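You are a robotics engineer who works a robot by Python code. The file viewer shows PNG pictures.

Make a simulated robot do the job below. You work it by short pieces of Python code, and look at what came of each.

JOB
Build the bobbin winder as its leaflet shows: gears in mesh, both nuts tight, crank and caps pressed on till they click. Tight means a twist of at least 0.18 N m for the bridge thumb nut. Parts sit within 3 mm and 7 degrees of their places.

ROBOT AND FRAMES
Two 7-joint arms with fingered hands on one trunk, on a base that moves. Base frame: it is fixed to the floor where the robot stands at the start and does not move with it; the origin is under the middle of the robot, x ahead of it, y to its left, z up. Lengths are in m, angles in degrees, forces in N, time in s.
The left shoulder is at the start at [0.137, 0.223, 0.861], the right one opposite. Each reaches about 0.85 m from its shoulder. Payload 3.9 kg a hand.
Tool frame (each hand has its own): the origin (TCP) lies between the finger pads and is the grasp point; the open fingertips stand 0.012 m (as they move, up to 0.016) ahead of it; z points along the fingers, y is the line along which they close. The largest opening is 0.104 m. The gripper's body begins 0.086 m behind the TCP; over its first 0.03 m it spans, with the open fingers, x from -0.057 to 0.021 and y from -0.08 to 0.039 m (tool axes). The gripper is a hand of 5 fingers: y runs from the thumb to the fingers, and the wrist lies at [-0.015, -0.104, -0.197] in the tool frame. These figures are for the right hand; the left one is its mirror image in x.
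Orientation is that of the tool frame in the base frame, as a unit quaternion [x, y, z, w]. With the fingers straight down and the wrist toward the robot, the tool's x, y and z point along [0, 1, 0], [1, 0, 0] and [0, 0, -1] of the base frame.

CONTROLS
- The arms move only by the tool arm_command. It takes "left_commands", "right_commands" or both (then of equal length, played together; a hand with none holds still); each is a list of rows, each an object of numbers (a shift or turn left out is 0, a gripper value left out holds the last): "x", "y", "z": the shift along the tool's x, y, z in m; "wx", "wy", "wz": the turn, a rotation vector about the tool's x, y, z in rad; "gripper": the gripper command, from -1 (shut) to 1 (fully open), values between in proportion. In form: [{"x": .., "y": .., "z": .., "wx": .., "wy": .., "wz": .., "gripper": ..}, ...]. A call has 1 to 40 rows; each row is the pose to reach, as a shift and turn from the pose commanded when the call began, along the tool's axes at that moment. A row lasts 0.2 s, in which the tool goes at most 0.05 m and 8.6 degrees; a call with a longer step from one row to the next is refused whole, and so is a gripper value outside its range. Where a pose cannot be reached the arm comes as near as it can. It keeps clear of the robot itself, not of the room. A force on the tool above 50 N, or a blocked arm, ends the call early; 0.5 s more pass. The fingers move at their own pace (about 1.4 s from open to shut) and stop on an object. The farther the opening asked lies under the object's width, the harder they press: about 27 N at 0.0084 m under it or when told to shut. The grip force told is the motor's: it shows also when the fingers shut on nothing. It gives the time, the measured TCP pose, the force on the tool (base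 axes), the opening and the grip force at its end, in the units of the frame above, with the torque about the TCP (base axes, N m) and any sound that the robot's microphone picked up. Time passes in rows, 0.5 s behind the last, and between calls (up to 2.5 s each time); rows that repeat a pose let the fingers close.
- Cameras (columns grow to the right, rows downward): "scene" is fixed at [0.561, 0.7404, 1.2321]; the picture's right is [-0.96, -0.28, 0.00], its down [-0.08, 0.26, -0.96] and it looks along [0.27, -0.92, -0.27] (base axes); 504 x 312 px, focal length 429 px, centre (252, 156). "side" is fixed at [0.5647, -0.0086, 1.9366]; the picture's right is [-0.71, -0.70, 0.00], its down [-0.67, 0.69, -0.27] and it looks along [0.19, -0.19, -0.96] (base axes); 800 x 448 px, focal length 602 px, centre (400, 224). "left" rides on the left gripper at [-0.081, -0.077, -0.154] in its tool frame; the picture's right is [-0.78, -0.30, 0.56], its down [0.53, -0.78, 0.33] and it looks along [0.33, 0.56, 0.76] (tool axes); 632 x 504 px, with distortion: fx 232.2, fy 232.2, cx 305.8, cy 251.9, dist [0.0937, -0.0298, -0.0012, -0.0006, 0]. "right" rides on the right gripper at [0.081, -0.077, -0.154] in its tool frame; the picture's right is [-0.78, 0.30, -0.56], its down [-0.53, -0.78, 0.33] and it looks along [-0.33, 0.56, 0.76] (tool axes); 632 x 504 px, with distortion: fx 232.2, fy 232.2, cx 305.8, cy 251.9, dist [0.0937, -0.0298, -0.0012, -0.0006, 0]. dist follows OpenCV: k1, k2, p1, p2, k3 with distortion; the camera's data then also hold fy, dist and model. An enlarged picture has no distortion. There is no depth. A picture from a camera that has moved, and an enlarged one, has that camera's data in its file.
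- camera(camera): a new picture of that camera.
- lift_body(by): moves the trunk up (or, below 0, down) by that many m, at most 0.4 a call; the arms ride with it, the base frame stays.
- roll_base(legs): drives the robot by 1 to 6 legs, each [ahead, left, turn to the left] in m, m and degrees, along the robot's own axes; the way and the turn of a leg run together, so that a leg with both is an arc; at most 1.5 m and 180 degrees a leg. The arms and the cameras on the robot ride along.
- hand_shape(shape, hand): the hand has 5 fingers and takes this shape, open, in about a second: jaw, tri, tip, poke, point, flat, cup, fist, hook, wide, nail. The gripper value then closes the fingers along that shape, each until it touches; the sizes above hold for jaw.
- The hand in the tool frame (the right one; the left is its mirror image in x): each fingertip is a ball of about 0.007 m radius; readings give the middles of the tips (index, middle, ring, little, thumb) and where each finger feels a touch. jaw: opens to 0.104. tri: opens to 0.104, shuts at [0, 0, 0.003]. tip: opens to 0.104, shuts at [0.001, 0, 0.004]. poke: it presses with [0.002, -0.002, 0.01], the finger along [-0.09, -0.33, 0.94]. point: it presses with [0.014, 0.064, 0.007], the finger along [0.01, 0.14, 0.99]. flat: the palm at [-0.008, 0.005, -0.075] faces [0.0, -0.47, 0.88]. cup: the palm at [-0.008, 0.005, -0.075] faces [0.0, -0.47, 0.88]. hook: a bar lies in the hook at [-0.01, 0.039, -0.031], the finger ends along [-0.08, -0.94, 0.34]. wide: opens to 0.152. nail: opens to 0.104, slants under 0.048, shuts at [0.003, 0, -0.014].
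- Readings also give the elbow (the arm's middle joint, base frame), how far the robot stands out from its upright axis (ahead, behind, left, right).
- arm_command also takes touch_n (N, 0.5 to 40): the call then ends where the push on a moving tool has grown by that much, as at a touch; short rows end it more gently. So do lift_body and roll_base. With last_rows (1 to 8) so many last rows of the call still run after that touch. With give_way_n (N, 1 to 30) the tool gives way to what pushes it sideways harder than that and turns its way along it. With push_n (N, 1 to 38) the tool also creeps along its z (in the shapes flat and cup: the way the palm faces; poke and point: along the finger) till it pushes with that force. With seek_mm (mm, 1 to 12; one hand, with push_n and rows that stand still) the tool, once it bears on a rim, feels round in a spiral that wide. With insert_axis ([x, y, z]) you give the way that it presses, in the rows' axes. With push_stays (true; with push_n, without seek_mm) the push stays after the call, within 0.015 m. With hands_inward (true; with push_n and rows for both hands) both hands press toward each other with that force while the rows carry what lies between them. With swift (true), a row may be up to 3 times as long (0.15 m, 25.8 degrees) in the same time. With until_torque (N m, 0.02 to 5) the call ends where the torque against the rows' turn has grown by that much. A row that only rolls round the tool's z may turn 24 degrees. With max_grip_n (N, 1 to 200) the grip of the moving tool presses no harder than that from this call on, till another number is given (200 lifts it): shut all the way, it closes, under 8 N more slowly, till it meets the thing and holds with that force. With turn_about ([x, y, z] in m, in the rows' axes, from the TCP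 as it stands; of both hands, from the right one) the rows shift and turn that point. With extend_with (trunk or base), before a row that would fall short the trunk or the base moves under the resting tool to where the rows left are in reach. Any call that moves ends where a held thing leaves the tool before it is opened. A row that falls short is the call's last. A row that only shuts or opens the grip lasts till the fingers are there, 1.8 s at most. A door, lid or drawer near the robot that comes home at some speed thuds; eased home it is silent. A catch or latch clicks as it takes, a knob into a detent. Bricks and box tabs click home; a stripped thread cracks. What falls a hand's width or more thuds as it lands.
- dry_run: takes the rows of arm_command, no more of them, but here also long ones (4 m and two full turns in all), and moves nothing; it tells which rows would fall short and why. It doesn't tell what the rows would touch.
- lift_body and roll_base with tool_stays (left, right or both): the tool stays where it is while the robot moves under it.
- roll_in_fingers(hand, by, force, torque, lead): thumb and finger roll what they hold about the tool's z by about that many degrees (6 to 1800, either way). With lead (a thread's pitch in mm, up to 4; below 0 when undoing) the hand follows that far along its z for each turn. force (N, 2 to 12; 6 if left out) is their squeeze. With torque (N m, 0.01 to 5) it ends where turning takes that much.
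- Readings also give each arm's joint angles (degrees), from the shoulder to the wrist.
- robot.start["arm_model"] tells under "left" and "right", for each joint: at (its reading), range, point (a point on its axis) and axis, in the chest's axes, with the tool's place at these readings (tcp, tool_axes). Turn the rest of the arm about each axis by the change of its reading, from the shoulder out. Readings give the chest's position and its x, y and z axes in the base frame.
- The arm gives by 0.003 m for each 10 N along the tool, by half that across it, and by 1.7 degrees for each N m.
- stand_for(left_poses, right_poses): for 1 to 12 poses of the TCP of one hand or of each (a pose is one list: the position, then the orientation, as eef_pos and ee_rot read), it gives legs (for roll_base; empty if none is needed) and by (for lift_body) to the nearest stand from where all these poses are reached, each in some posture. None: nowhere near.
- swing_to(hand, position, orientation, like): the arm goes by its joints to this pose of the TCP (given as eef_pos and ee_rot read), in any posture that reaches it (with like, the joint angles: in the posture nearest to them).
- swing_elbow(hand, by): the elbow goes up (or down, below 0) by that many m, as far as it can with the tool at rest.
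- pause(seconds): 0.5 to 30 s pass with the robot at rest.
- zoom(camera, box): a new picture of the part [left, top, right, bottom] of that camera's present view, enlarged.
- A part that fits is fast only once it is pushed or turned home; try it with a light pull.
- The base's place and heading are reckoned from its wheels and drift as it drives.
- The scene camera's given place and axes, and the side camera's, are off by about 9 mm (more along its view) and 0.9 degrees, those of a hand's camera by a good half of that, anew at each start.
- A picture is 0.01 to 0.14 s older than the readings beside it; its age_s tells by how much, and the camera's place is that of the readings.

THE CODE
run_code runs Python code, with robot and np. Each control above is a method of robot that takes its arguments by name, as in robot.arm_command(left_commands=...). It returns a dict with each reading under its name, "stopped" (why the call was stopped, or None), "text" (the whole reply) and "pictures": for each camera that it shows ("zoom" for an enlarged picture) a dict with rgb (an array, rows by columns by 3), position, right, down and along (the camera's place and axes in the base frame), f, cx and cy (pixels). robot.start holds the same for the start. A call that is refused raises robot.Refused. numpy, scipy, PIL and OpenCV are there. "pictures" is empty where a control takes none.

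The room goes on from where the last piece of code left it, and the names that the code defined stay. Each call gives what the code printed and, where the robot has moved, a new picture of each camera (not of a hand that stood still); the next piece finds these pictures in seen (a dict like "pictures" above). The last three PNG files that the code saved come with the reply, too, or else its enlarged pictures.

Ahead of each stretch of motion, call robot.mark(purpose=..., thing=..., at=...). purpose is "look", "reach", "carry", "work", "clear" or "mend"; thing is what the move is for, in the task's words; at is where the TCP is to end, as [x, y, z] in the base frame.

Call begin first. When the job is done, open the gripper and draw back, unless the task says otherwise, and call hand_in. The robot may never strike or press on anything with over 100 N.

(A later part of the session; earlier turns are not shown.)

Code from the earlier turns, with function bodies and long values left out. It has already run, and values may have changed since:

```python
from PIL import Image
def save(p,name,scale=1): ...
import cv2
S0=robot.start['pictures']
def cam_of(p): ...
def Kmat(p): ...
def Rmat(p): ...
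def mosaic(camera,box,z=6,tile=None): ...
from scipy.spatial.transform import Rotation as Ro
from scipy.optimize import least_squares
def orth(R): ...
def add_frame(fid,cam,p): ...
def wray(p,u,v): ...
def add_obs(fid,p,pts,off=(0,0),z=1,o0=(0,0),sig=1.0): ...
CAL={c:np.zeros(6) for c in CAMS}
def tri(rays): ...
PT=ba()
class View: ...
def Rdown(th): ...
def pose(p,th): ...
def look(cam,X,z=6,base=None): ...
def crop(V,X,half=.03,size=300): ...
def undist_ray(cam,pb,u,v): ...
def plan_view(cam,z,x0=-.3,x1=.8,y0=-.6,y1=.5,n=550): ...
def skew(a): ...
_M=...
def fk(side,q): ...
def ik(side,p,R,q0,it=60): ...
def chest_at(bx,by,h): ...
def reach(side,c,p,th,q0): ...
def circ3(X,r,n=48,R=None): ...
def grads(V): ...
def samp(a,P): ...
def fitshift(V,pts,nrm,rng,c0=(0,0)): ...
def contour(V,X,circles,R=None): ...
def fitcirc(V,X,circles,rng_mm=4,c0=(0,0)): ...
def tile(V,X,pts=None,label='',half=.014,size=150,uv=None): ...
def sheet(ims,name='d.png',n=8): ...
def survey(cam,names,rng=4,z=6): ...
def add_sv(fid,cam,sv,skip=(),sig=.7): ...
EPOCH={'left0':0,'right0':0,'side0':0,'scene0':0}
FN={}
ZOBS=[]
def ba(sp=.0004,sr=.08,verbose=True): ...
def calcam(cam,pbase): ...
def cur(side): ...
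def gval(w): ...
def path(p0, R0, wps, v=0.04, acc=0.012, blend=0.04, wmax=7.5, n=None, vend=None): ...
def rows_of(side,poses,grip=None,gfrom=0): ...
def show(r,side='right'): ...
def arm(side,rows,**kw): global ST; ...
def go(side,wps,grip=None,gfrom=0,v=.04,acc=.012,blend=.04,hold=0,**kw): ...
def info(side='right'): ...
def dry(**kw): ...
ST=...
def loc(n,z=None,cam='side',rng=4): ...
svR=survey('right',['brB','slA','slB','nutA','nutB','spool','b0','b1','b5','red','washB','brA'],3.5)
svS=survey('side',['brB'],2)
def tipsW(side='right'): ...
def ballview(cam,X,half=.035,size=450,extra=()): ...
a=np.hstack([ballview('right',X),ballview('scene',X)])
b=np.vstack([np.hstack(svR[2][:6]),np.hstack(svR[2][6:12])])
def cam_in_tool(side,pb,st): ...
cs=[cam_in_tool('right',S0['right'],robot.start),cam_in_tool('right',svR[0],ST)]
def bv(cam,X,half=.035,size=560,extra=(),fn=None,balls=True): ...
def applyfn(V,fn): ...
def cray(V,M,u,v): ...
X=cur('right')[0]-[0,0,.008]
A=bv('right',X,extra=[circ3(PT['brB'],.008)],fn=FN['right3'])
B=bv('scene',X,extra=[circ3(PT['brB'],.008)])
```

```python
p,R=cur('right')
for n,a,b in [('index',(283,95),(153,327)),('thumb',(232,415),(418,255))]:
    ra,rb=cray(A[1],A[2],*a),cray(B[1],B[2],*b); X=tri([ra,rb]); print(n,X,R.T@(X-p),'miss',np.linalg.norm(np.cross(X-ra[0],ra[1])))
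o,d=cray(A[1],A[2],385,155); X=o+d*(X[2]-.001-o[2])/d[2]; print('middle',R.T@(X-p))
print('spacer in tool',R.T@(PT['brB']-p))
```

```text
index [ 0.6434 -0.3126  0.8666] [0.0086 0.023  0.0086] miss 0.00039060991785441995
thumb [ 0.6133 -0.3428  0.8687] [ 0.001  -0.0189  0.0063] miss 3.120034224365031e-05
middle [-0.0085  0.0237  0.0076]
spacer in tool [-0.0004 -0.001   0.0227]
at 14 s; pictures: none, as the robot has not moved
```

```python
robot.mark(purpose='reach',thing='brass spacer',at=[0.629,-0.334,0.859])
rows=[dict(y=-.0012,z=z) for z in [.005,.009,.012]+list(np.arange(.013,.0225,.001))]
arm('right',rows,touch_n=2.5); info()
X=cur('right')[0]-[0,0,.008]
A=bv('right',X,size=400,half=.03,balls=False); B=bv('scene',X,size=400,half=.03,balls=False)
Image.fromarray(np.hstack([A[0],B[0]])).save('d.png')
```

```text
t=16.6 right p=[ 0.6281 -0.3332  0.8615] yaw=34.8 tilt=[0.46 0.15] F=[0.3, 0.1, 1.0] T=[-0.02, 0.01, 0.01] w=0.0274 g=0.1 stop=stopped in row 8 (right hand): the force on the tool changed by as much as was asked; the commanded pose now lies on the row's line, as far along as the tool got
   | right joints allow a turn about the tool's z of: [0.0, -290.0]
   | stopped in row 8 (right hand): the force on the tool changed by as much as was asked; the commanded pose now lies on the row's line, as far along as the tool got
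tips [[0.0089, 0.0215, 0.0047], [-0.0088, 0.0216, 0.0042], [-0.0247, -0.0069, -0.054], [-0.0367, -0.0081, -0.0618], [-0.0001, -0.0222, 0.0024]] 
q [-25.4, 123.6, -34.7, 111.1, 66.2, 18.3, 29.2] elbow [0.4238, -0.413, 1.3326] chest [0.2016, 0.0561, 1.188]
at 17 s; pictures: scene, right, side, d.png
```

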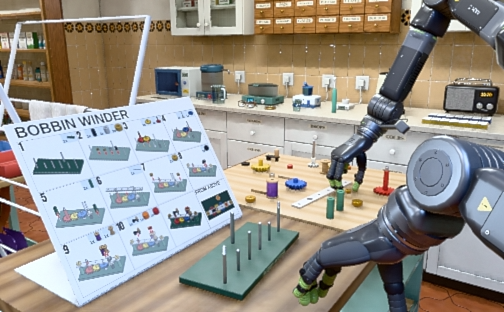

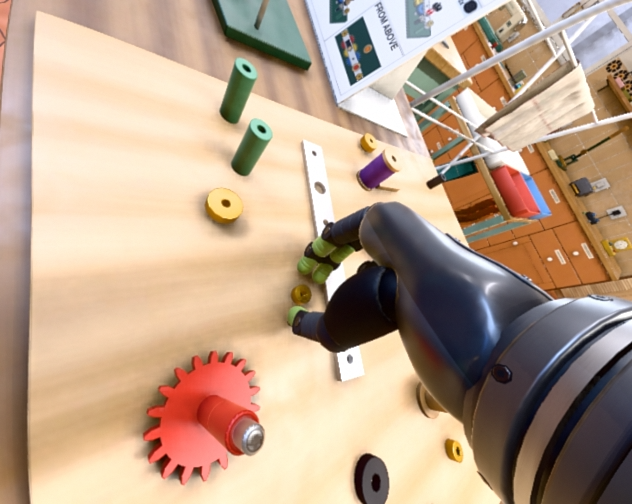

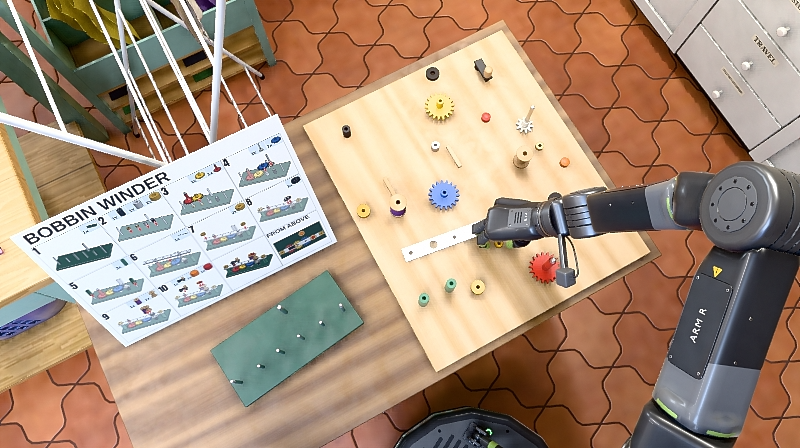

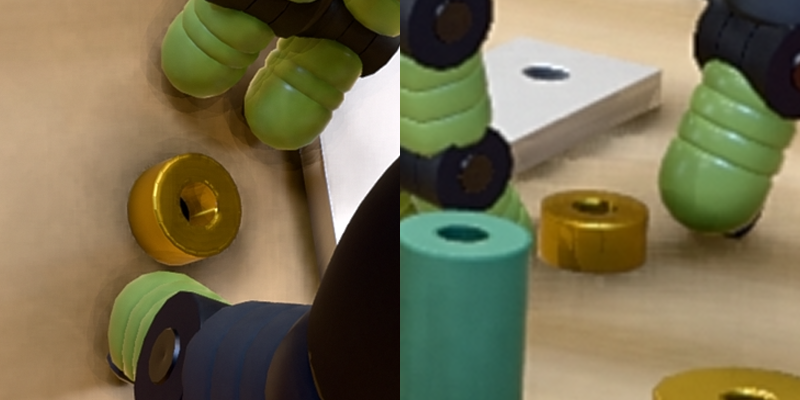

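```python
svR=survey('right',['brB','slA','slB','nutB','spool','b0','b1','b5','washB','brA'],3.5)
add_sv('right4','right',svR)
ZOBS[:]=[('brB',2,.8553,.0003)]
ba(.001,.2); print('spacer in tool',cur('right')[1].T@(PT['brB']-cur('right')[0]),FN['right4']*1000)
robot.mark(purpose='reach',thing='brass spacer',at=[0.628,-0.333,0.862])
arm('right',[dict(z=-.0004,gripper=-1),dict(z=-.0004,gripper=-1),dict(z=-.0004,gripper=-1),dict(z=-.0004,gripper=-1)],max_grip_n=10); info()
X=cur('right')[0]-[0,0,.008]
A=bv('right',X,size=400,half=.03,balls=False); B=bv('scene',X,size=400,half=.03,balls=False)
Image.fromarray(np.hstack([A[0],B[0]])).save('d.png')
```

```text
rms 0.4 [('scene0', 'red', 1.5), ('right0', 'nutA', 1.4), ('left0', 'P0', 1.3), ('left0', 'silv', 1.1), ('right0', 'red', 0.9)]
scene [-0.9  1.8  3.2] [ 0.41 -0.28  0.24] sd [3.2 1.2 2.3]
side [-2.  -5.4 -1.6] [0.35 0.19 0.13] sd [2.7 2.6 1.1]
left [ 0.5 -1.9 -6.3] [ 0.07  0.18 -0.1 ] sd [1.8 2.1 1.7]
right [ 0.1  1.7 -3.6] [-0.25 -0.63 -0.  ] sd [1.7 1.8 1.4]
drift {0: array([ 0.0016, -0.0005,  0.004 ])} P2 sd [2.02 1.87 0.6 ]
frame noise rms [0.4  0.19 0.48 0.05 0.06 0.05]
spacer in tool [-0.001  -0.0001  0.0063] [ 0.4111 -0.3605 -0.1117 -0.8546 -0.6097 -0.32  ]
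t=18.6 right p=[ 0.629  -0.3332  0.8609] yaw=34.8 tilt=[0.46 0.15] F=[0.5, -0.9, 1.7] T=[0.0, 0.02, 0.0] w=0.005 g=8.8 stop=None
   | left_mean force: [0.09, 0.02, -0.16]
   | right_mean force: [-0.43, 0.34, 1.06]
   | right_touch: [[0.0055, 0.0047, 0.0048], [-0.0056, 0.0063, 0.0064], -, -, [0.0004, -0.0077, 0.0044]]
   | right joints allow a turn about the tool's z of: [0.0, -290.0]
tips [[0.0086, 0.0081, 0.0036], [-0.0086, 0.0089, 0.0045], [-0.0249, -0.0069, -0.0623], [-0.0357, -0.0065, -0.0679], [0.0002, -0.0117, 0.0034]] 
q [-25.3, 123.7, -34.7, 111.1, 66.3, 18.4, 29.3] elbow [0.4238, -0.413, 1.3326] chest [0.2014, 0.0564, 1.188]
at 19 s; pictures: scene, right, side, d.png
```

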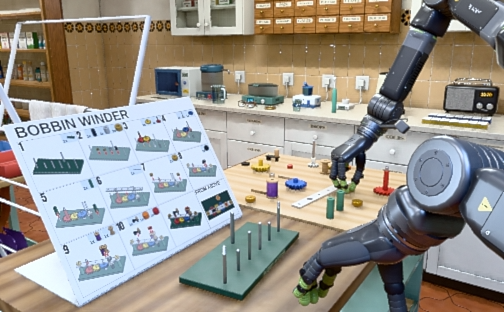

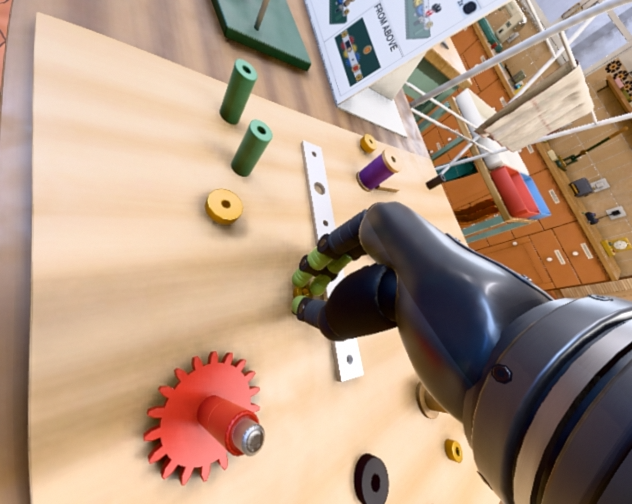

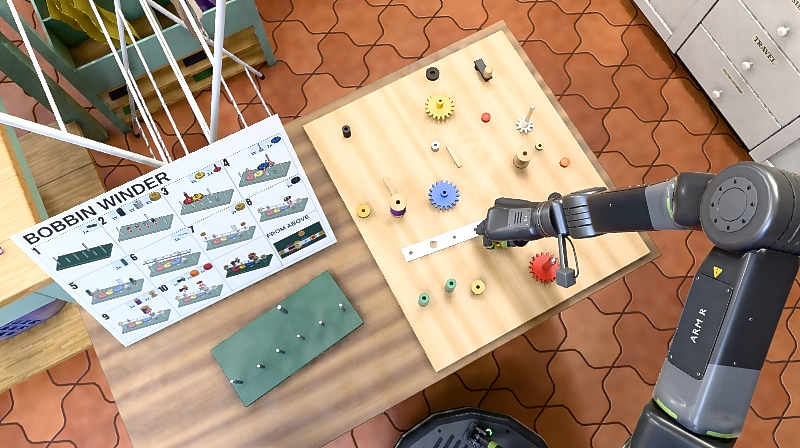

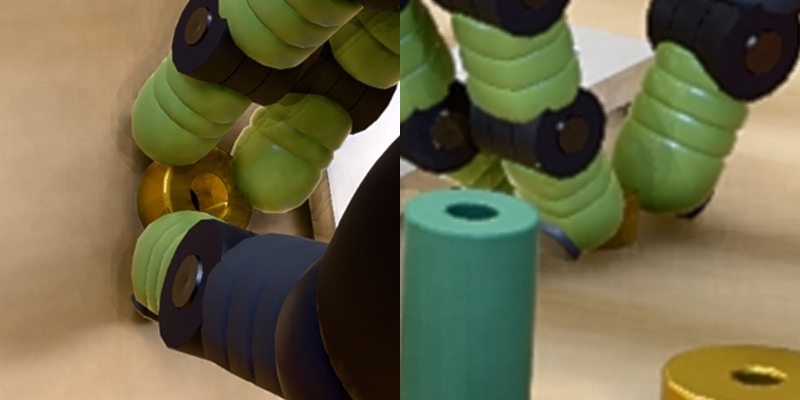

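```python
def show(r,side='right'):
    p,R=cur(side); yaw=np.degrees(np.arctan2(R[1,1],R[0,1]))
    print(f"t={r['time']} {side} p={p} yaw={yaw:.1f} tilt={np.degrees(R[:2,2]).round(2)} F={r[side+'_force']} T={r[side+'_torque']} w={r[side+'_gripper_width']} g={r[side+'_gripper_force']}")
    known=('time:','left_eef','left_ee_','left_force:','left_torque:','left_grip','left_shape','left_fingertips','left_joint','left_elbow','right_eef','right_ee_','right_force:','right_torque:','right_grip','right_shape','right_fingertips','right_joint','right_elbow','trunk travel','robot x','stands out','chest ','right joints allow','left joints allow')+(('left_mean',) if side=='right' else ())
    for l in r['text'].split('\n'):
        if not l.startswith(known): print('   |',l)
def god(side,wps,grip=None,gfrom=0,v=.04,acc=.012,blend=.04,hold=0,**kw):
    ps=path(*cur(side),wps,v,acc,blend); ps+=[ps[-1]]*hold; rows=rows_of(side,ps,grip,gfrom)
    t=robot.dry_run(**{side+'_commands':rows})['text']
    if 'every row is in reach' not in t: print('DRY:',t.split('\n')[0]); raise RuntimeError('not in reach')
    return arm(side,rows,**kw)
YP=float(np.degrees(np.arctan2(*(PT['P0']-PT['P5'])[[1,0]]))-90); print('pin yaw',YP, PT['P1'])
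p=cur('right')[0]; T=PT['P1']+[0,0,.019]
robot.mark(purpose='carry',thing='brass spacer',at=[float(T[0]),float(T[1]),.869])
god('right',[(p+[0,0,.05],None),(p+[.03,.08,.1],Rdown(25)),([T[0],T[1],.96],Rdown(YP)),(T,None)]); info()
X=cur('right')[0]-[0,0,.012]
Image.fromarray(np.hstack([bv(c,X,size=400,half=.025,balls=False)[0] for c in('right','scene','left')])).save('d.png')
```

```text
pin yaw -9.779383378082912 [0.7743 0.1233 0.8911]
DRY: right hand would fall short: row 13, 14, 15, 16, 17, 18 (row 13: joint 1, 2 at its end (1 is at the shoulder); short by 0.024 m and 2.0 degrees; another posture of the arm reaches the last pose; with extend_with the robot looks for a place from which the rows are in reach)
Traceback (most recent call last):
  File "code25", line 16, in <module>
    god('right',[(p+[0,0,.05],None),(p+[.03,.08,.1],Rdown(25)),([T[0],T[1],.96],Rdown(YP)),(T,None)]); info()
    ~~~^^^^^^^^^^^^^^^^^^^^^^^^^^^^^^^^^^^^^^^^^^^^^^^^^^^^^^^^^^^^^^^^^^^^^^^^^^^^^^^^^^^^^^^^^^^^^^
  File "code25", line 11, in god
    if 'every row is in reach' not in t: print('DRY:',t.split('\n')[0]); raise RuntimeError('not in reach')
                                                                         ^^^^^^^^^^^^^^^^^^^^^^^^^^^^^^^^^^
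RuntimeError: not in reach
at 19 s; pictures: scene, side
```

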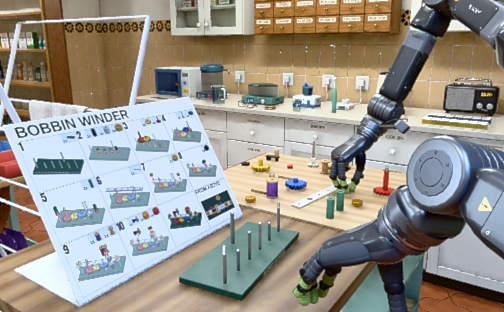

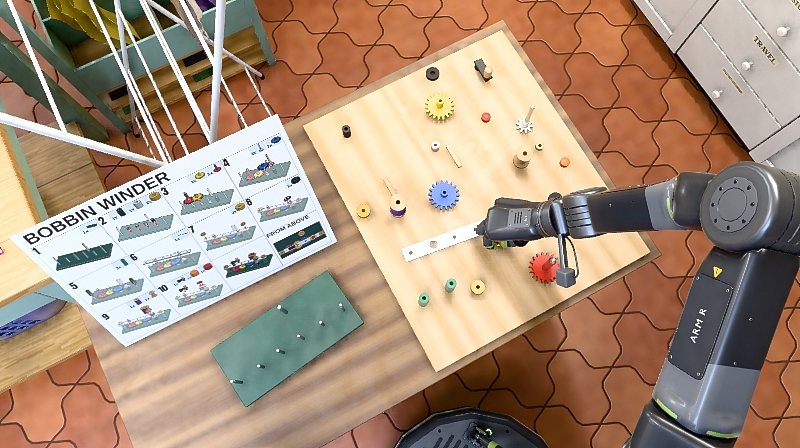

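```python
def chest(): return np.array(ST['chest position']),orth(np.array(ST['chest axes']).T)
def family(side,p,R,q0,steps=260,dq=3.):
    c=chest(); pc,Rc=c[1].T@(np.array(p)-c[0]),c[1].T@R; rg=_M[side][5]
    def proj(q):
        for _ in range(25):
            pp,RR,P,A=fk(side,q); e=np.r_[pc-pp,.2*Ro.from_matrix(Rc@RR.T).as_rotvec()]; J=np.vstack([np.cross(A,pp-P).T,.2*A.T])
            if np.linalg.norm(e)<1e-5: break
            d=J.T@np.linalg.solve(J@J.T+1e-6*np.eye(6),e); q=q+np.degrees(d*min(1,.3/np.abs(d).max()))
        return q,J,P
    q0,J,P=proj(np.array(q0,float)); n0=np.linalg.svd(J)[2][-1]; out=[]
    for sg in(1,-1):
        q=q0.copy(); n=n0*sg; L=[]
        for i in range(steps):
            q,J,P=proj(q+dq*n); m=np.linalg.svd(J)[2][-1]; n=m*np.sign(m@n)
            if (q<rg[:,0]).any() or (q>rg[:,1]).any(): break
            L.append((q.copy(),c[0]+c[1]@P[3]))
        out=L[::-1] if sg==1 else out+L
    return out
def pf(f,k=8):
    for q,e in f[::max(1,len(f)//k)]+f[-1:]: print('  ',q.round(0),e.round(2))
print('here'); pf(family('right',*cur('right'),ST['right_joint angles']))
for nm,z,th in [('P1',.91,YP),('P4',.91,YP),('brA',.862,0),('blk',.875,-10)]:
    c=chest(); q,e,_=ik('right',c[1].T@(np.r_[PT[nm][:2],z]-c[0]),c[1].T@Rdown(th),[40,60,-10,90,60,-60,30]); print(nm,e); pf(family('right',np.r_[PT[nm][:2],z],Rdown(th),q),6)
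```

```text
here
   [ 170.  144. -142.  111. -116.   88.  144.] [ 0.28 -0.36  0.93]
   [ 140.  117. -145.  111.  -97.   54.  154.] [ 0.25 -0.46  1.07]
   [  99.  103. -120.  111.  -84.   33.  154.] [ 0.28 -0.48  1.17]
   [ 56. 101. -86. 111. -74.  24. 150.] [ 0.3  -0.48  1.21]
   [ 16. 105. -54. 111. -56.  15. 137.] [ 0.33 -0.47  1.26]
   [ -3. 110. -41. 111. -18.   9. 104.] [ 0.36 -0.46  1.29]
   [-13. 114. -37. 111.  23.  10.  66.] [ 0.38 -0.44  1.3 ]
   [-25. 123. -34. 111.  64.  18.  31.] [ 0.42 -0.42  1.33]
   [-49. 146. -39. 111.  93.  48.  20.] [ 0.53 -0.31  1.34]
P1 3.229223760613197e-16
   [ 119.   -5. -147.   86.   84.  -46.  114.] [ 0.56 -0.06  1.32]
   [ 106.    8. -125.   86.   67.  -65.  108.] [ 0.6  -0.13  1.26]
   [  89.   15. -101.   86.   51.  -81.   98.] [ 0.61 -0.16  1.17]
   [ 72.  15. -77.  86.  34. -93.  85.] [ 0.59 -0.17  1.08]
   [  55.    8.  -53.   86.   12. -101.   67.] [ 0.55 -0.13  1.  ]
   [  44.   -5.  -33.   86.  -10. -101.   49.] [ 0.5  -0.08  0.96]
   [ 37. -21. -14.  86. -32. -94.  31.] [ 0.44 -0.    0.95]
   [ 36. -22. -13.  86. -34. -93.  29.] [0.44 0.01 0.95]
P4 3.6525602256293302e-16
   [ 122.   17. -147.  107.   63.  -49.  121.] [ 0.57 -0.19  1.33]
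   [ 105.   32. -122.  107.   54.  -69.  107.] [ 0.58 -0.26  1.24]
   [ 84.  38. -95. 107.  44. -84.  94.] [ 0.58 -0.29  1.15]
   [ 61.  35. -65. 107.  30. -96.  78.] [ 0.55 -0.28  1.05]
   [  43.   23.  -41.  107.   13. -104.   59.] [ 0.51 -0.23  0.97]
   [  33.    6.  -21.  107.   -8. -105.   36.] [ 0.46 -0.15  0.92]
   [ 28. -15.  -4. 107. -28. -98.  14.] [ 0.42 -0.04  0.91]
   [ 28. -22.   2. 107. -33. -94.   8.] [ 0.41 -0.01  0.92]
brA 3.218042141066242e-16
   [ 132.   55.  146.   75. -112.  -29. -110.] [ 0.47 -0.4   1.29]
   [ 104.   34.  125.   75.  -72.  -60. -112.] [ 0.57 -0.3   1.23]
   [ 72.  23.  97.  75. -36. -86. -92.] [ 0.58 -0.25  1.09]
   [ 41.  27.  69.  75.   4. -95. -62.] [ 0.49 -0.28  0.97]
   [ 11.  43.  44.  75.  44. -82. -34.] [ 0.37 -0.37  0.96]
   [-21.  69.  26.  75.  81. -51. -17.] [ 0.31 -0.46  1.08]
   [-66.  84.  46.  75. 106. -33. -19.] [ 0.33 -0.48  1.17]
blk 5.9011741782914e-07
   [  86.   26. -147.   12.  147.  -37.    2.] [ 0.59 -0.23  1.14]
   [  81.   28. -101.   12.  100.  -41.    6.] [ 0.59 -0.24  1.13]
   [ 76.  27. -53.  12.  56. -46.   5.] [ 0.59 -0.23  1.12]
   [ 74.  23.  -2.  12.  10. -49.  -2.] [ 0.59 -0.22  1.11]
   [ 76.  18.  46.  12. -34. -48.  -9.] [ 0.59 -0.21  1.12]
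   [ 81.  16.  93.  12. -80. -43. -13.] [ 0.6  -0.21  1.13]
   [  85.   18.  138.   12. -128.  -38.  -11.] [ 0.6  -0.21  1.14]
   [  85.   19.  146.   12. -136.  -38.  -10.] [ 0.6  -0.22  1.14]
at 19 s; pictures: none, as the robot has not moved
```

```python
p=cur('right')[0]
def dr(side,wps,**k):
    t=robot.dry_run(**{side+'_commands':rows_of(side,path(*cur(side),wps,**k))})['text']; return t.split('\n')[0][:200]
C=[[(p+[0,0,.03],None),(p+[0,.03,.1],Rdown(-10)),([T[0],T[1],.96],Rdown(YP)),(T,None)],
[(p+[0,0,.03],None),(p+[0,.0,.1],Rdown(-25)),([T[0],T[1],.96],Rdown(YP)),(T,None)],
[(p+[0,0,.03],None),(p+[-.02,.06,.1],Rdown(5)),([.66,-.05,.96],Rdown(YP)),([T[0],T[1],.96],None),(T,None)],
[(p+[0,0,.03],None),(p+[.05,.04,.1],Rdown(5)),([.82,-.1,.96],Rdown(YP)),([T[0],T[1],.96],None),(T,None)],
[(p+[0,0,.03],None),(p+[.0,.04,.1],Rdown(15)),([T[0],T[1],.96],Rdown(15)),(T,None)]]
for c in C: print(dr('right',c))
```

```text
every row is in reach
every row is in reach
every row is in reach
right hand would fall short: row 15, 16, 17, 18, 19, 20, 21 (row 15: joint 1, 2 at its end (1 is at the shoulder); short by 0.03 m and 0.0 degrees; another posture of the arm reaches the last pose; wi
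every row is in reach
at 19 s; pictures: scene, side
```

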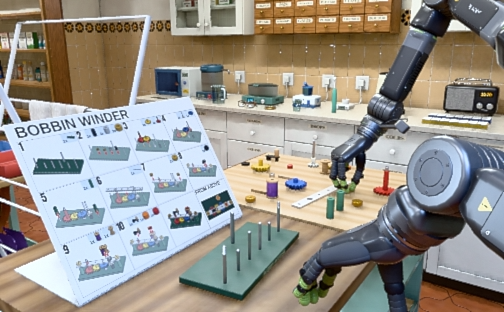

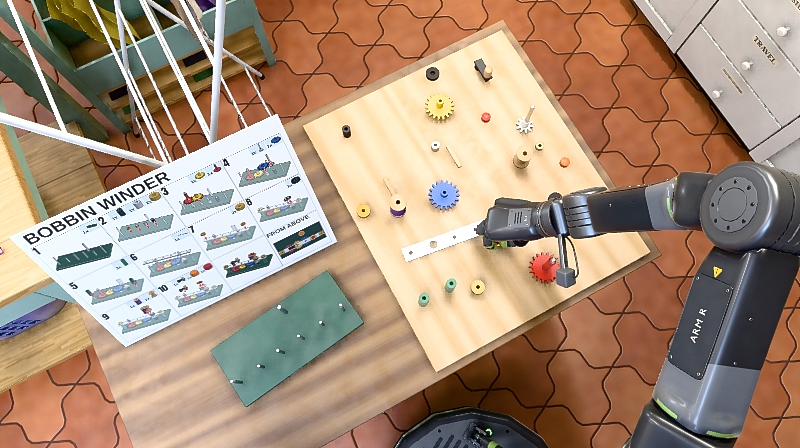

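```python
robot.mark(purpose='carry',thing='brass spacer',at=[float(T[0]),float(T[1]),.869])
go('right',C[0]); info()
X=cur('right')[0]-[0,0,.012]
Image.fromarray(np.hstack([bv(c,X,size=400,half=.025,balls=False)[0] for c in('right','scene','left')])).save('d.png')
```

```text
t=24.3 right p=[0.7746 0.1229 0.905 ] yaw=-9.6 tilt=[-0.44 -0.37] F=[0.5, 0.2, -0.3] T=[0.03, 0.0, -0.04] w=0.0053 g=6.7
   | right_touch: [[0.0037, 0.004, 0.0079], [-0.005, 0.004, 0.0099], -, -, [0.0003, -0.0074, 0.008]]
tips [[0.0087, 0.0041, 0.0029], [-0.0088, 0.0074, 0.0029], [-0.0254, -0.0043, -0.0648], [-0.0371, -0.0054, -0.0717], [0.0006, -0.0069, 0.0008]] 
q [62.0, 12.1, -63.8, 86.9, 21.7, -98.8, 75.6] elbow [0.5697, -0.1516, 1.0361] chest [0.2025, 0.0579, 1.1873]
at 24 s; pictures: scene, right, side, d.png
```

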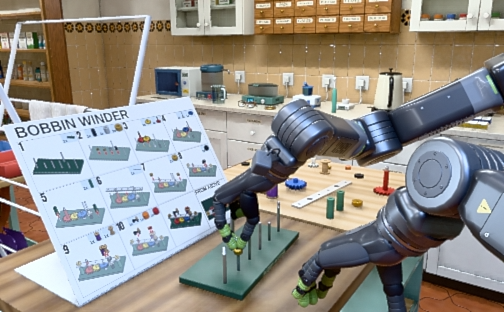

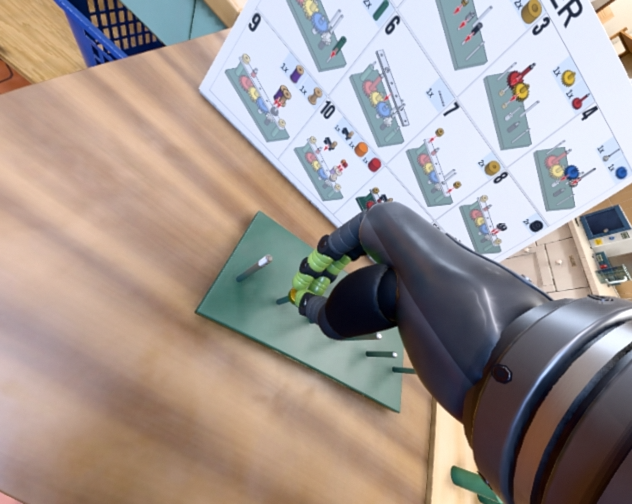

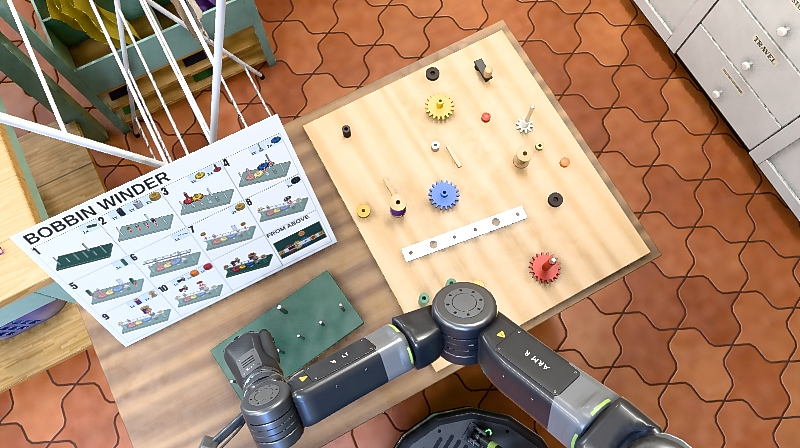

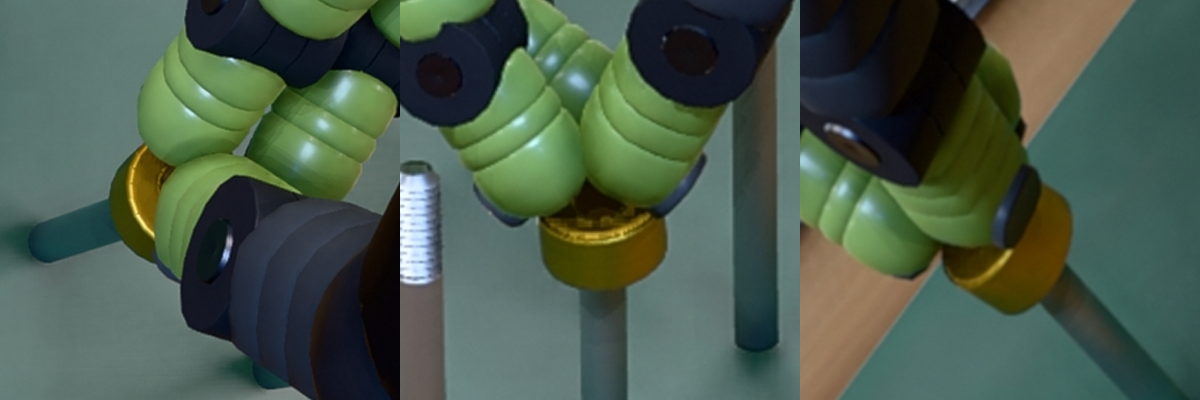

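```python
def cyl_contour(V,X,r,h,R=None,parts='tbs'):
    # X = centre of top face; visible edges of a cylinder of height h (downwards)
    R=np.eye(3) if R is None else R; ax=R[:,2]; X=np.asarray(X); d=V.o-X; e1=d-ax*(d@ax); e1/=np.linalg.norm(e1); e2=np.cross(ax,e1); segs=[]
    a=np.linspace(-1.45,1.45,20); arc=r*(np.outer(np.cos(a),e1)+np.outer(np.sin(a),e2))
    if 't' in parts: segs.append(X+arc)
    if 'k' in parts: segs.append(X-arc)
    if 'b' in parts: segs.append(X-h*ax+arc)
    if 's' in parts:
        for sg in(1,-1): segs.append(X+sg*r*e2-np.outer(np.linspace(.1*h,.9*h,8),ax))
    return segs
def segs2d(V,segs):
    pts=[];nr=[]
    for S in segs:
        c=V.proj(S); t=np.gradient(c,axis=0); n=np.c_[t[:,1],-t[:,0]]; pts.append(c); nr.append(n/np.linalg.norm(n,axis=1,keepdims=True))
    return np.vstack(pts),np.vstack(nr)
def escore(V,pts,nr):
    gx,gy=grads(V); g=np.linalg.norm(samp(gx,pts)*nr[...,0:1]+samp(gy,pts)*nr[...,1:2],axis=-1); return np.sqrt(g+1e-3).mean(-1)
def draw(V,X,segsl,half=.025,size=400,cols=((255,0,255),(0,255,255),(255,255,0)),label=''):
    im,M=crop(V,X,half,size)
    for segs,col in zip(segsl,cols):
        for S in segs:
            for c in V.proj(S)@M[:,:2].T+M[:,2]: cv2.circle(im,(int(round(c[0])),int(round(c[1]))),1,col,-1)
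    cv2.putText(im,label,(2,14),0,.5,(255,255,255),1); return im
def fit3d(Vs,fn,X0,rng=(.004,.004,.004)):
    # translate the model fn(V,X) in 3D to fit edges in all views
    best=np.array(X0,float)
    for k,st in((1,.0005),(.15,.00015)):
        g=np.stack(np.meshgrid(*[np.arange(-r*k,r*k+1e-9,st) if r>0 else [0.] for r in rng]),-1).reshape(-1,3); sc=0
        for V in Vs:
            pts,nr=segs2d(V,fn(V,best)); sh=V.proj(best+g)-V.proj(best); sc=sc+escore(V,sh[:,None]+pts[None],nr[None])
        best=best+g[sc.argmax()]
    return best,sc.max()/len(Vs)
ZP=PT['P0'][2]-.0647; print('plate z',ZP)
Vs=[look(c,PT['P1']) for c in('scene','left','right')]
sp=lambda V,X:cyl_contour(V,X,.008,.008,parts='tbs')
X,sc=fit3d(Vs,sp,PT['P1']+[0,0,.005]); print(X,sc,(X-PT['P1'])*1000)
pin=lambda V,X:cyl_contour(V,X,.003,X[2]-ZP,parts='sb')
Image.fromarray(np.hstack([draw(V,PT['P1']-[0,0,.008],[sp(V,X),pin(V,PT['P1'])+[circ3(PT['P1'],.002,12)]],half=.03) for V in Vs])).save('d.png')
```

```text
plate z 0.8535908159796988
[0.7733 0.1259 0.8949] 0.21273098528684678 [-1.    2.65  3.8 ]
at 24 s; pictures: d.png
```

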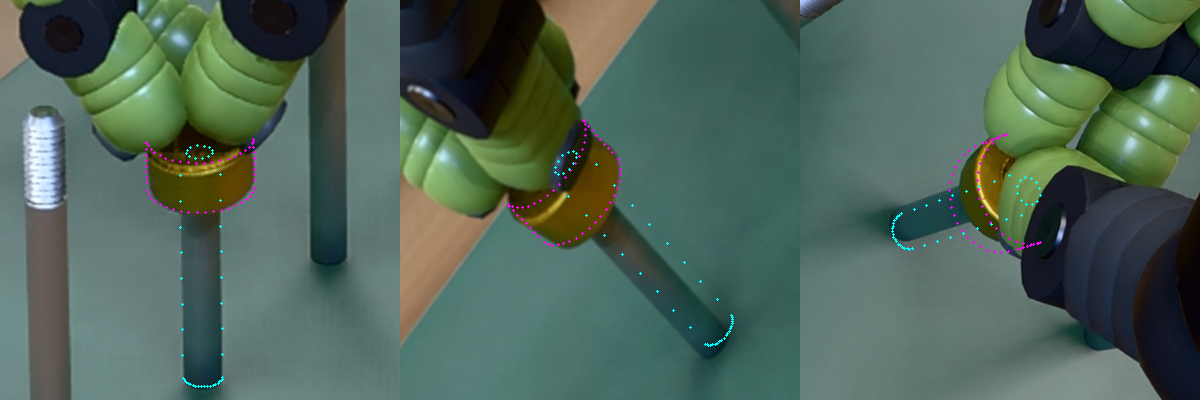

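```python
robot.mark(purpose='clear',thing='brass spacer',at=[0.7746,0.123,0.96])
g=gval(.026)
arm('right',[dict(gripper=g),dict(gripper=g),dict(z=-.006,gripper=g),dict(z=-.02),dict(z=-.04),dict(z=-.055)]); info()
X=PT['P1']-[0,0,.02]
Image.fromarray(np.hstack([bv(c,X,size=300,half=.03,balls=False)[0] for c in('right','scene','left')])).save('d.png')
```

```text
t=26.7 right p=[0.7716 0.1236 0.9616] yaw=-9.6 tilt=[-0.44 -0.37] F=[-0.3, 0.2, 1.4] T=[-0.03, 0.01, -0.02] w=0.0249 g=0.1
tips [[0.0085, 0.0196, 0.0043], [-0.009, 0.0204, 0.0036], [-0.0253, -0.0067, -0.0543], [-0.0365, -0.0076, -0.0623], [0.0002, -0.0211, 0.0035]] 
q [69.3, 12.5, -64.3, 88.9, 28.5, -103.7, 76.4] elbow [0.5873, -0.1542, 1.0726] chest [0.2022, 0.0579, 1.1877]
at 27 s; pictures: scene, right, side, d.png
```

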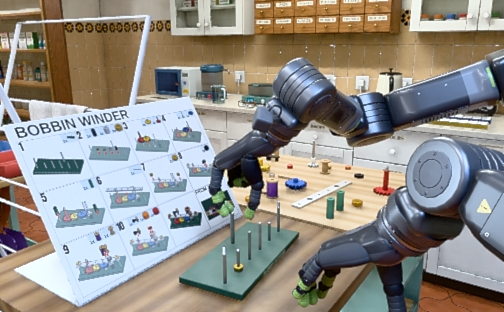

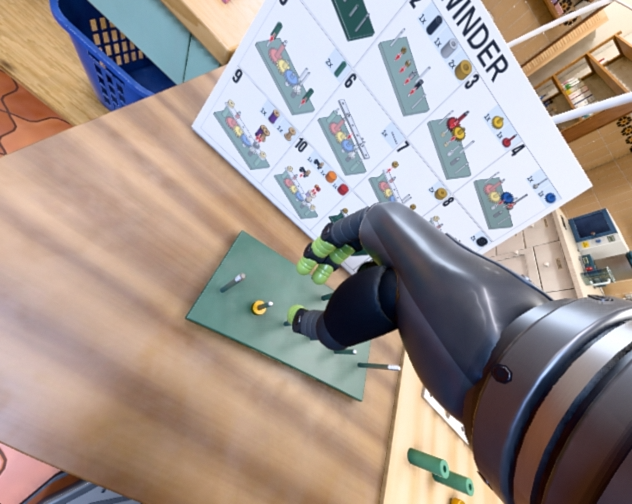

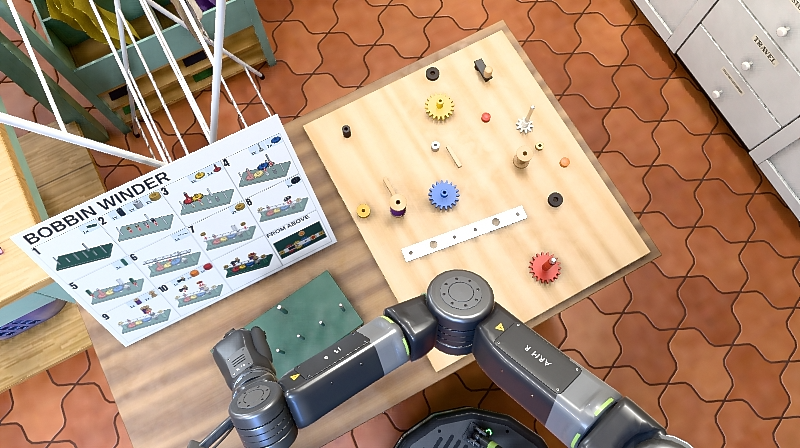

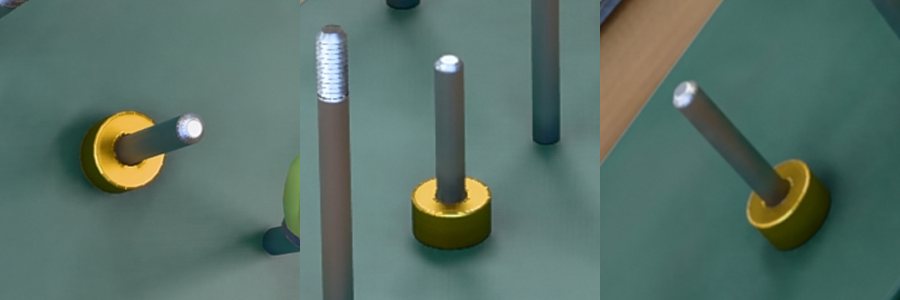

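```python
def meas(side): return np.array(ST[side+'_eef_pos'],float),Ro.from_quat(ST[side+'_ee_rot']).as_matrix()
SP,SR=.0011,np.radians(.3)
KF={s:[*meas(s),np.diag([SP**2]*3+[SR**2]*3)] for s in('left','right')}
def cur(side): return KF[side][0].copy(),KF[side][1].copy()
def kf_pred(side,d,w):
    p,R,P=KF[side]; D=R@d; F=np.eye(6); F[:3,3:]=-skew(D)
    KF[side]=[p+D,R@Ro.from_rotvec(w).as_matrix(),F@P@F.T+np.diag([.0001**2]*3+[np.radians(.02)**2]*3)]
def kf_upd(side,pm,Rm,sp=SP,sr=SR):
    p,R,P=KF[side]; e=np.r_[pm-p,Ro.from_matrix(Rm@R.T).as_rotvec()]; K=P@np.linalg.inv(P+np.diag([sp**2]*3+[sr**2]*3)); x=K@e
    KF[side]=[p+x[:3],Ro.from_rotvec(x[3:]).as_matrix()@R,(np.eye(6)-K)@P]; return e
def rowvec(r): return np.array([r.get(k,0.) for k in 'xyz']),np.array([r.get('w'+k,0.) for k in 'xyz'])
LOG=[]
def kf_step(side,rows,kw):
    p,R=cur(side); pm,Rm=meas(side); free=not(ST['stopped'] or kw.get('push_n') or kw.get('give_way_n'))
    if free: kf_pred(side,*rowvec(rows[-1]))
    else:
        V=[(np.zeros(3),np.zeros(3))]+[rowvec(r) for r in rows]; best=None; dm=R.T@(pm-p); wm=Ro.from_matrix(R.T@Rm).as_rotvec()
        for (a,wa),(b,wb) in zip(V[:-1],V[1:]):
            for t in np.linspace(0,1,11):
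                d=a+t*(b-a); w=wa+t*(wb-wa); e=np.linalg.norm(d-dm)+.1*np.linalg.norm(w-wm)
                if best is None or e<best[0]: best=(e,d,w)
        kf_pred(side,best[1],best[2]); P=KF[side][2]
        P[2,2]+=.01**2
        if kw.get('seek_mm') or kw.get('give_way_n'): P[0,0]+=.003**2; P[1,1]+=.003**2
        if any(np.linalg.norm(v[1])>.02 for v in V): P[5,5]+=.05**2
    e=kf_upd(side,pm,Rm); LOG.append((side,rows[-1],free,pm,Rm))
    return e
def arm(side,rows,**kw):
    global ST
    ST=robot.arm_command(**{side+'_commands':rows},**kw); e=kf_step(side,rows,kw); show(ST,side); print('   innov',(e[:3]*1000).round(1),np.degrees(e[3:]).round(2)); return ST
def tipsW(side='right'):
    p,R=meas(side); return p+np.array(ST[side+'_fingertips'])@R.T
svR=survey('right',['P0','P1','P4','P5','slA','slB'],4)
print({n:np.round((uv-V.proj(PT[n]))*V.mm(PT[n]),1).tolist() for n,(V,uv) in svR[1].items()})
robot.mark(purpose='reach',thing='brass spacer',at=[float(PT['brA'][0]),float(PT['brA'][1]),.86])
ST=robot.hand_shape(shape='nail',hand='right'); show(ST); print(meas('right')[0]); info()
sheet(svR[2])
```

```text
{'P0': [-0.3, -1.4], 'P1': [-0.4, -1.5], 'P4': [-1.8, -2.1], 'P5': [-0.5, -1.5], 'slA': [-0.7, -1.8], 'slB': [-0.9, -1.8]}
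t=27.6 right p=[0.7716 0.1236 0.9616] yaw=-9.6 tilt=[-0.44 -0.37] F=[0.3, -0.1, -0.2] T=[0.01, 0.01, 0.0] w=0.0928 g=0.0
[0.7718 0.1237 0.9616]
tips [[0.0016, 0.0593, 0.0024], [-0.0093, -0.0025, -0.0455], [-0.0253, -0.0067, -0.0543], [-0.0365, -0.0076, -0.0623], [0.0007, -0.0583, 0.0011]] 
q [69.3, 12.5, -64.2, 88.9, 28.4, -103.7, 76.4] elbow [0.5873, -0.1542, 1.0726] chest [0.2024, 0.0579, 1.1877]
at 28 s; pictures: scene, right, side, d.png
```

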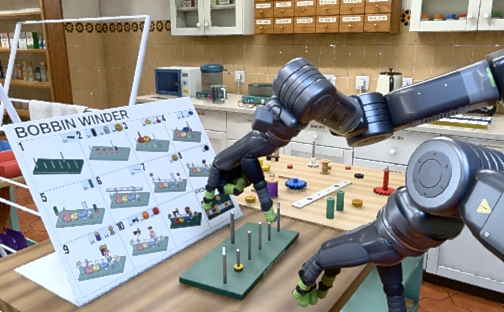

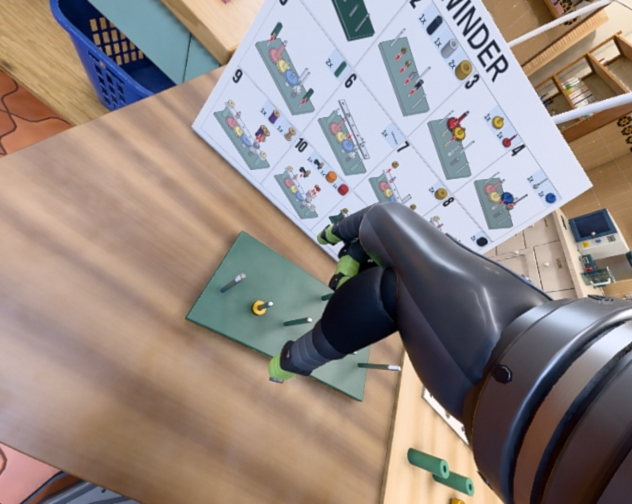

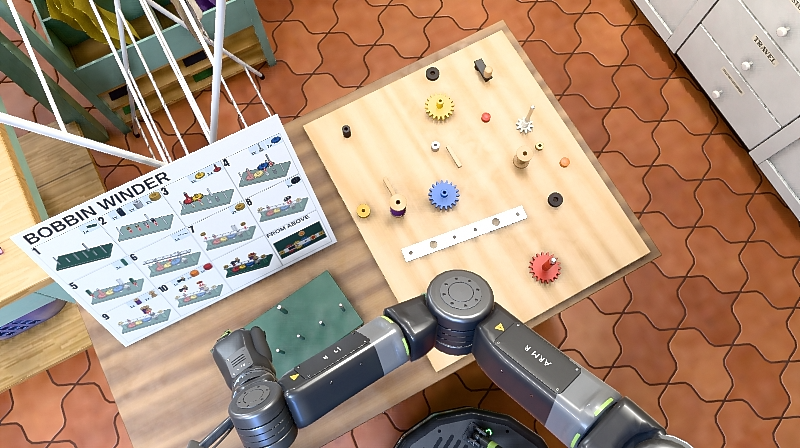

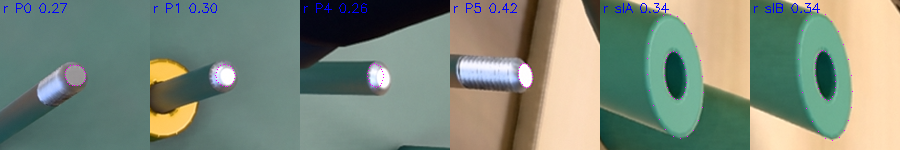

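```python
add_sv('right5','right',svR,skip=['P4']); ba(.001,.2)
X,sc,_,_=loc('brA'); print(X,sc,PT['brA'])
T=np.r_[PT['brA'][:2],.882]
robot.mark(purpose='reach',thing='brass spacer',at=[float(T[0]),float(T[1]),.856])
p=cur('right')[0]
god('right',[(p+[-.005,-.05,.015],None),([T[0],T[1],.985],Rdown(-50)),(T,None)],grip=.026,v=.045); info()
svR=survey('right',['brA','bob','ocap','washB','blue','yel','rcap','b5','silv'],4)
print({n:np.round((uv-V.proj(PT[n]))*V.mm(PT[n]),1).tolist() for n,(V,uv) in svR[1].items()})
X=cur('right')[0]-[0,0,.01]
a=np.hstack([bv(c,X,size=450,half=.035)[0] for c in('right','scene','side')]); Image.fromarray(np.vstack([a,np.hstack(svR[2])])).save('d.png')
```

```text
rms 0.39 [('scene0', 'red', 1.5), ('right0', 'nutA', 1.4), ('left0', 'P0', 1.2), ('left0', 'silv', 1.1), ('right0', 'red', 0.9)]
scene [-1.4  1.6  3.7] [ 0.41 -0.27  0.25] sd [3.2 1.2 2.1]
side [-1.8 -6.1 -1.6] [0.35 0.18 0.14] sd [2.6 2.5 1.1]
left [ 0.7 -2.5 -6.2] [ 0.1   0.17 -0.1 ] sd [1.8 1.9 1.6]
right [ 0.7  1.7 -3.2] [-0.26 -0.62  0.01] sd [1.4 1.6 1.1]
drift {0: array([ 0.0019, -0.    ,  0.0038])} P2 sd [1.62 1.54 0.58]
frame noise rms [0.39 0.22 0.45 0.05 0.06 0.05]
[ 0.7041 -0.5365  0.8548] 0.4396657995285012 [ 0.7041 -0.5366  0.8548]
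t=33.0 right p=[ 0.7051 -0.5371  0.8797] yaw=-49.9 tilt=[0.05 0.17] F=[0.7, 0.6, 0.6] T=[-0.01, 0.0, -0.04] w=0.0265 g=0.0
   innov [ 1.  -1.1 -2.6] [ 0.15 -0.07  0.13]
tips [[0.0017, 0.0203, -0.0132], [-0.0086, -0.0037, -0.0465], [-0.0244, -0.007, -0.0561], [-0.0371, -0.0079, -0.0616], [0.0022, -0.0206, -0.0149]] 
q [33.0, 93.9, -54.9, 89.4, 54.0, -51.1, 77.7] elbow [0.3444, -0.4761, 1.1981] chest [0.2015, 0.0561, 1.1883]
Traceback (most recent call last):
  File "code32", line 8, in <module>
    svR=survey('right',['brA','bob','ocap','washB','blue','yel','rcap','b5','silv'],4)
  File "code12", line 44, in survey
    V=look(cam,PT[n],z,pb); uv,pts,sc=fitcirc(V,PT[n],FEAT[n],rng); out[n]=(V,uv)
                                                      ~~~~^^^
KeyError: 'ocap'
at 33 s; pictures: scene, right, side, 267_zoom.png, 268_zoom.png, 269_zoom.png
```

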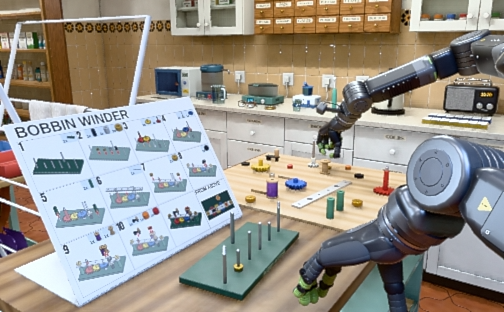

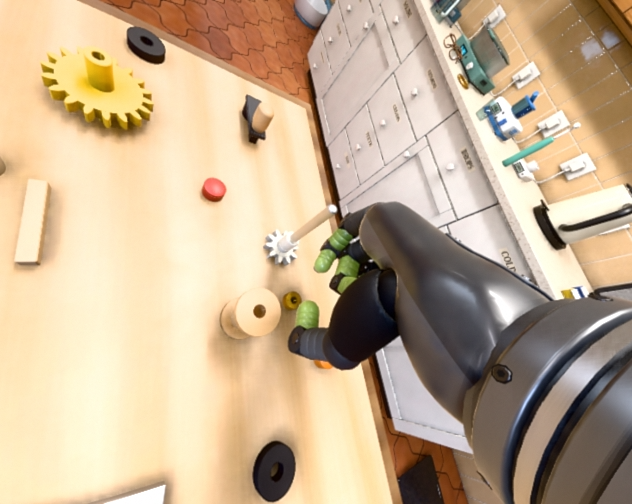

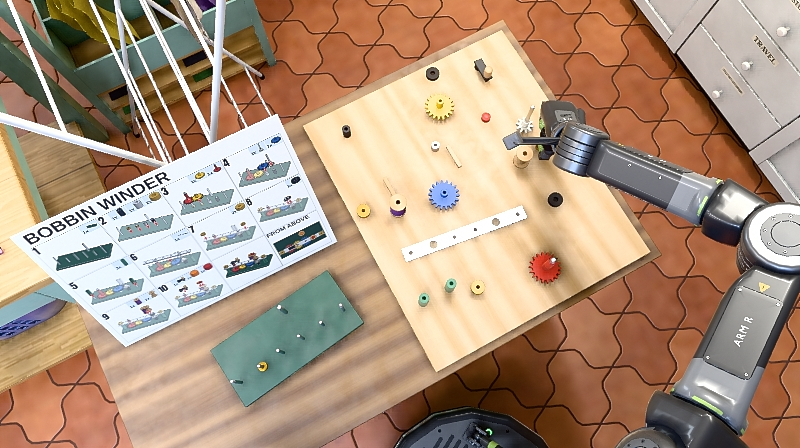

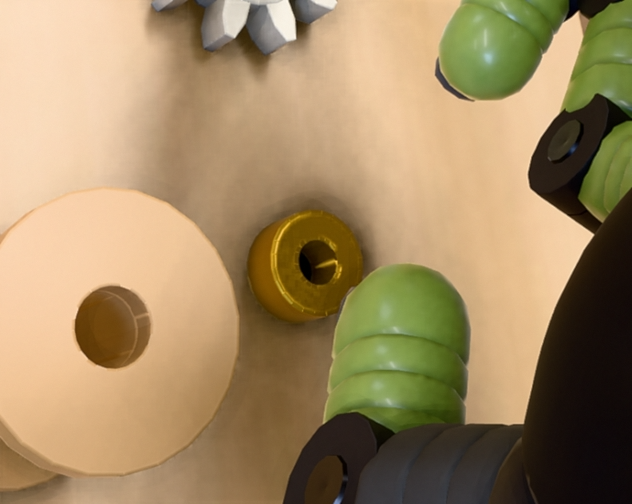

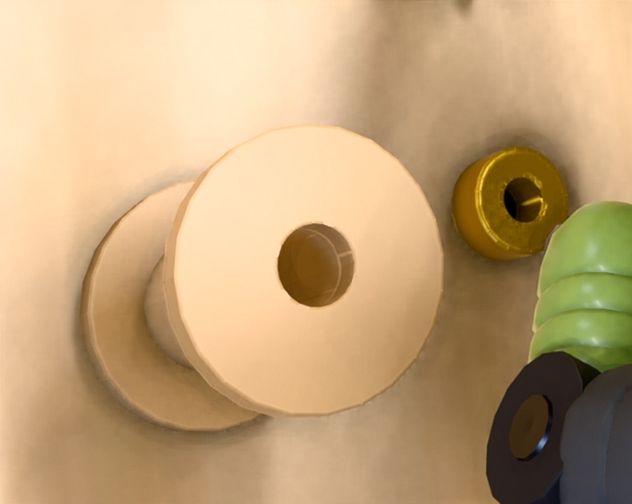

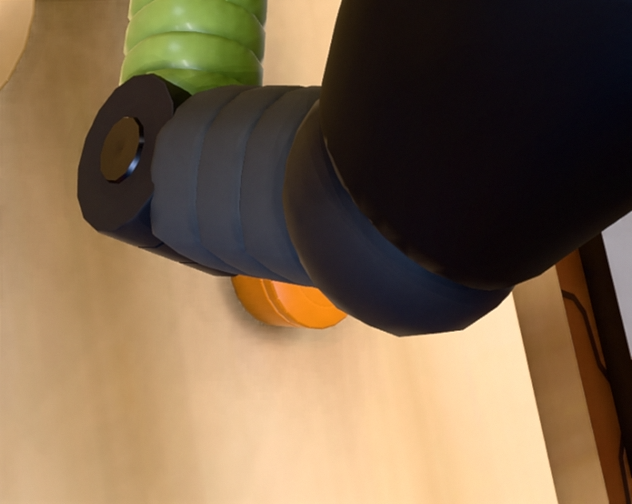

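```python
def pnp(sv,skip=(),sp=.001,sr=.2):
    pb,out=sv[0],sv[1]; it=[(n,V,uv) for n,(V,uv) in out.items() if n not in skip]
    def res(x):
        r=[]
        for n,V,uv in it: applyfn(V,x); r+=list((V.proj(PT[n])-uv)/np.hypot(.7,.15/V.mm(PT[n])))
        return np.r_[r,x[:3]/sp,x[3:]/np.radians(sr)]
    s=least_squares(res,np.zeros(6),x_scale=1e-3,loss='soft_l1',f_scale=1.5); r=res(s.x)
    print('pnp',(s.x*[1e3,1e3,1e3,57.3,57.3,57.3]).round(2),{n:round(float(np.linalg.norm(r[2*i:2*i+2])),1) for i,(n,_,_) in enumerate(it)}); return s.x
CIT=[]  # camera-in-tool samples
def tool_from_cam(pb,fn):
    R=orth(Rmat(pb)); o=np.array(pb['position'])+R.T@(CAL['right'][:3]+fn[:3]); Rc=Ro.from_rotvec(CAL['right'][3:]+fn[3:]).as_matrix().T@R
    Rn=Ro.from_rotvec(CAL['right'][3:]).as_matrix().T@CT_R; on=CT_P+CT_R.T@CAL['right'][:3]
    Rt=Rc.T@Rn; return o-Rt@on,Rt
cs.append(cam_in_tool('right',robot.camera(camera='right')['pictures']['right'],ST))
print([c[0] for c in cs])
CT_P=np.array([.081,-.077,-.154]); CT_R=orth(sum(c[1] for c in cs))
svR=survey('right',['brA','bob','washB','yel','washA','wht'],3)
fn=pnp(svR); pt,Rt=tool_from_cam(svR[0],fn); print('tool by cam',pt,np.degrees(Rt[:2,2]),'reading',meas('right')[0],'cmd',cur('right')[0])
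for n in('brA','bob','wht'): print(n,Rt.T@(PT[n]-pt))
X=cur('right')[0]+[0,0,.01]
a=np.hstack([bv(c,X,size=450,half=.06,balls=False)[0] for c in('side','scene')]); Image.fromarray(np.vstack([a,np.hstack(svR[2])])).save('d.png')
```

```text
[array([ 0.0831, -0.0753, -0.1546]), array([ 0.0816, -0.0756, -0.1541]), array([ 0.0827, -0.0778, -0.1544])]
pnp [-0.19 -1.03  0.05  0.01 -0.08 -0.01] {'brA': 0.8, 'bob': 1.0, 'washB': 1.2, 'yel': 0.9, 'washA': 0.8, 'wht': 5.3}
tool by cam [ 0.7072 -0.5361  0.8799] [0.1922 0.1615] reading [ 0.7051 -0.5377  0.8794] cmd [ 0.7051 -0.5371  0.8797]
brA [-0.0028 -0.0016  0.0251]
bob [ 0.0321 -0.0337 -0.0052]
wht [ 0.0281  0.0406 -0.0499]
at 33 s; pictures: d.png
```

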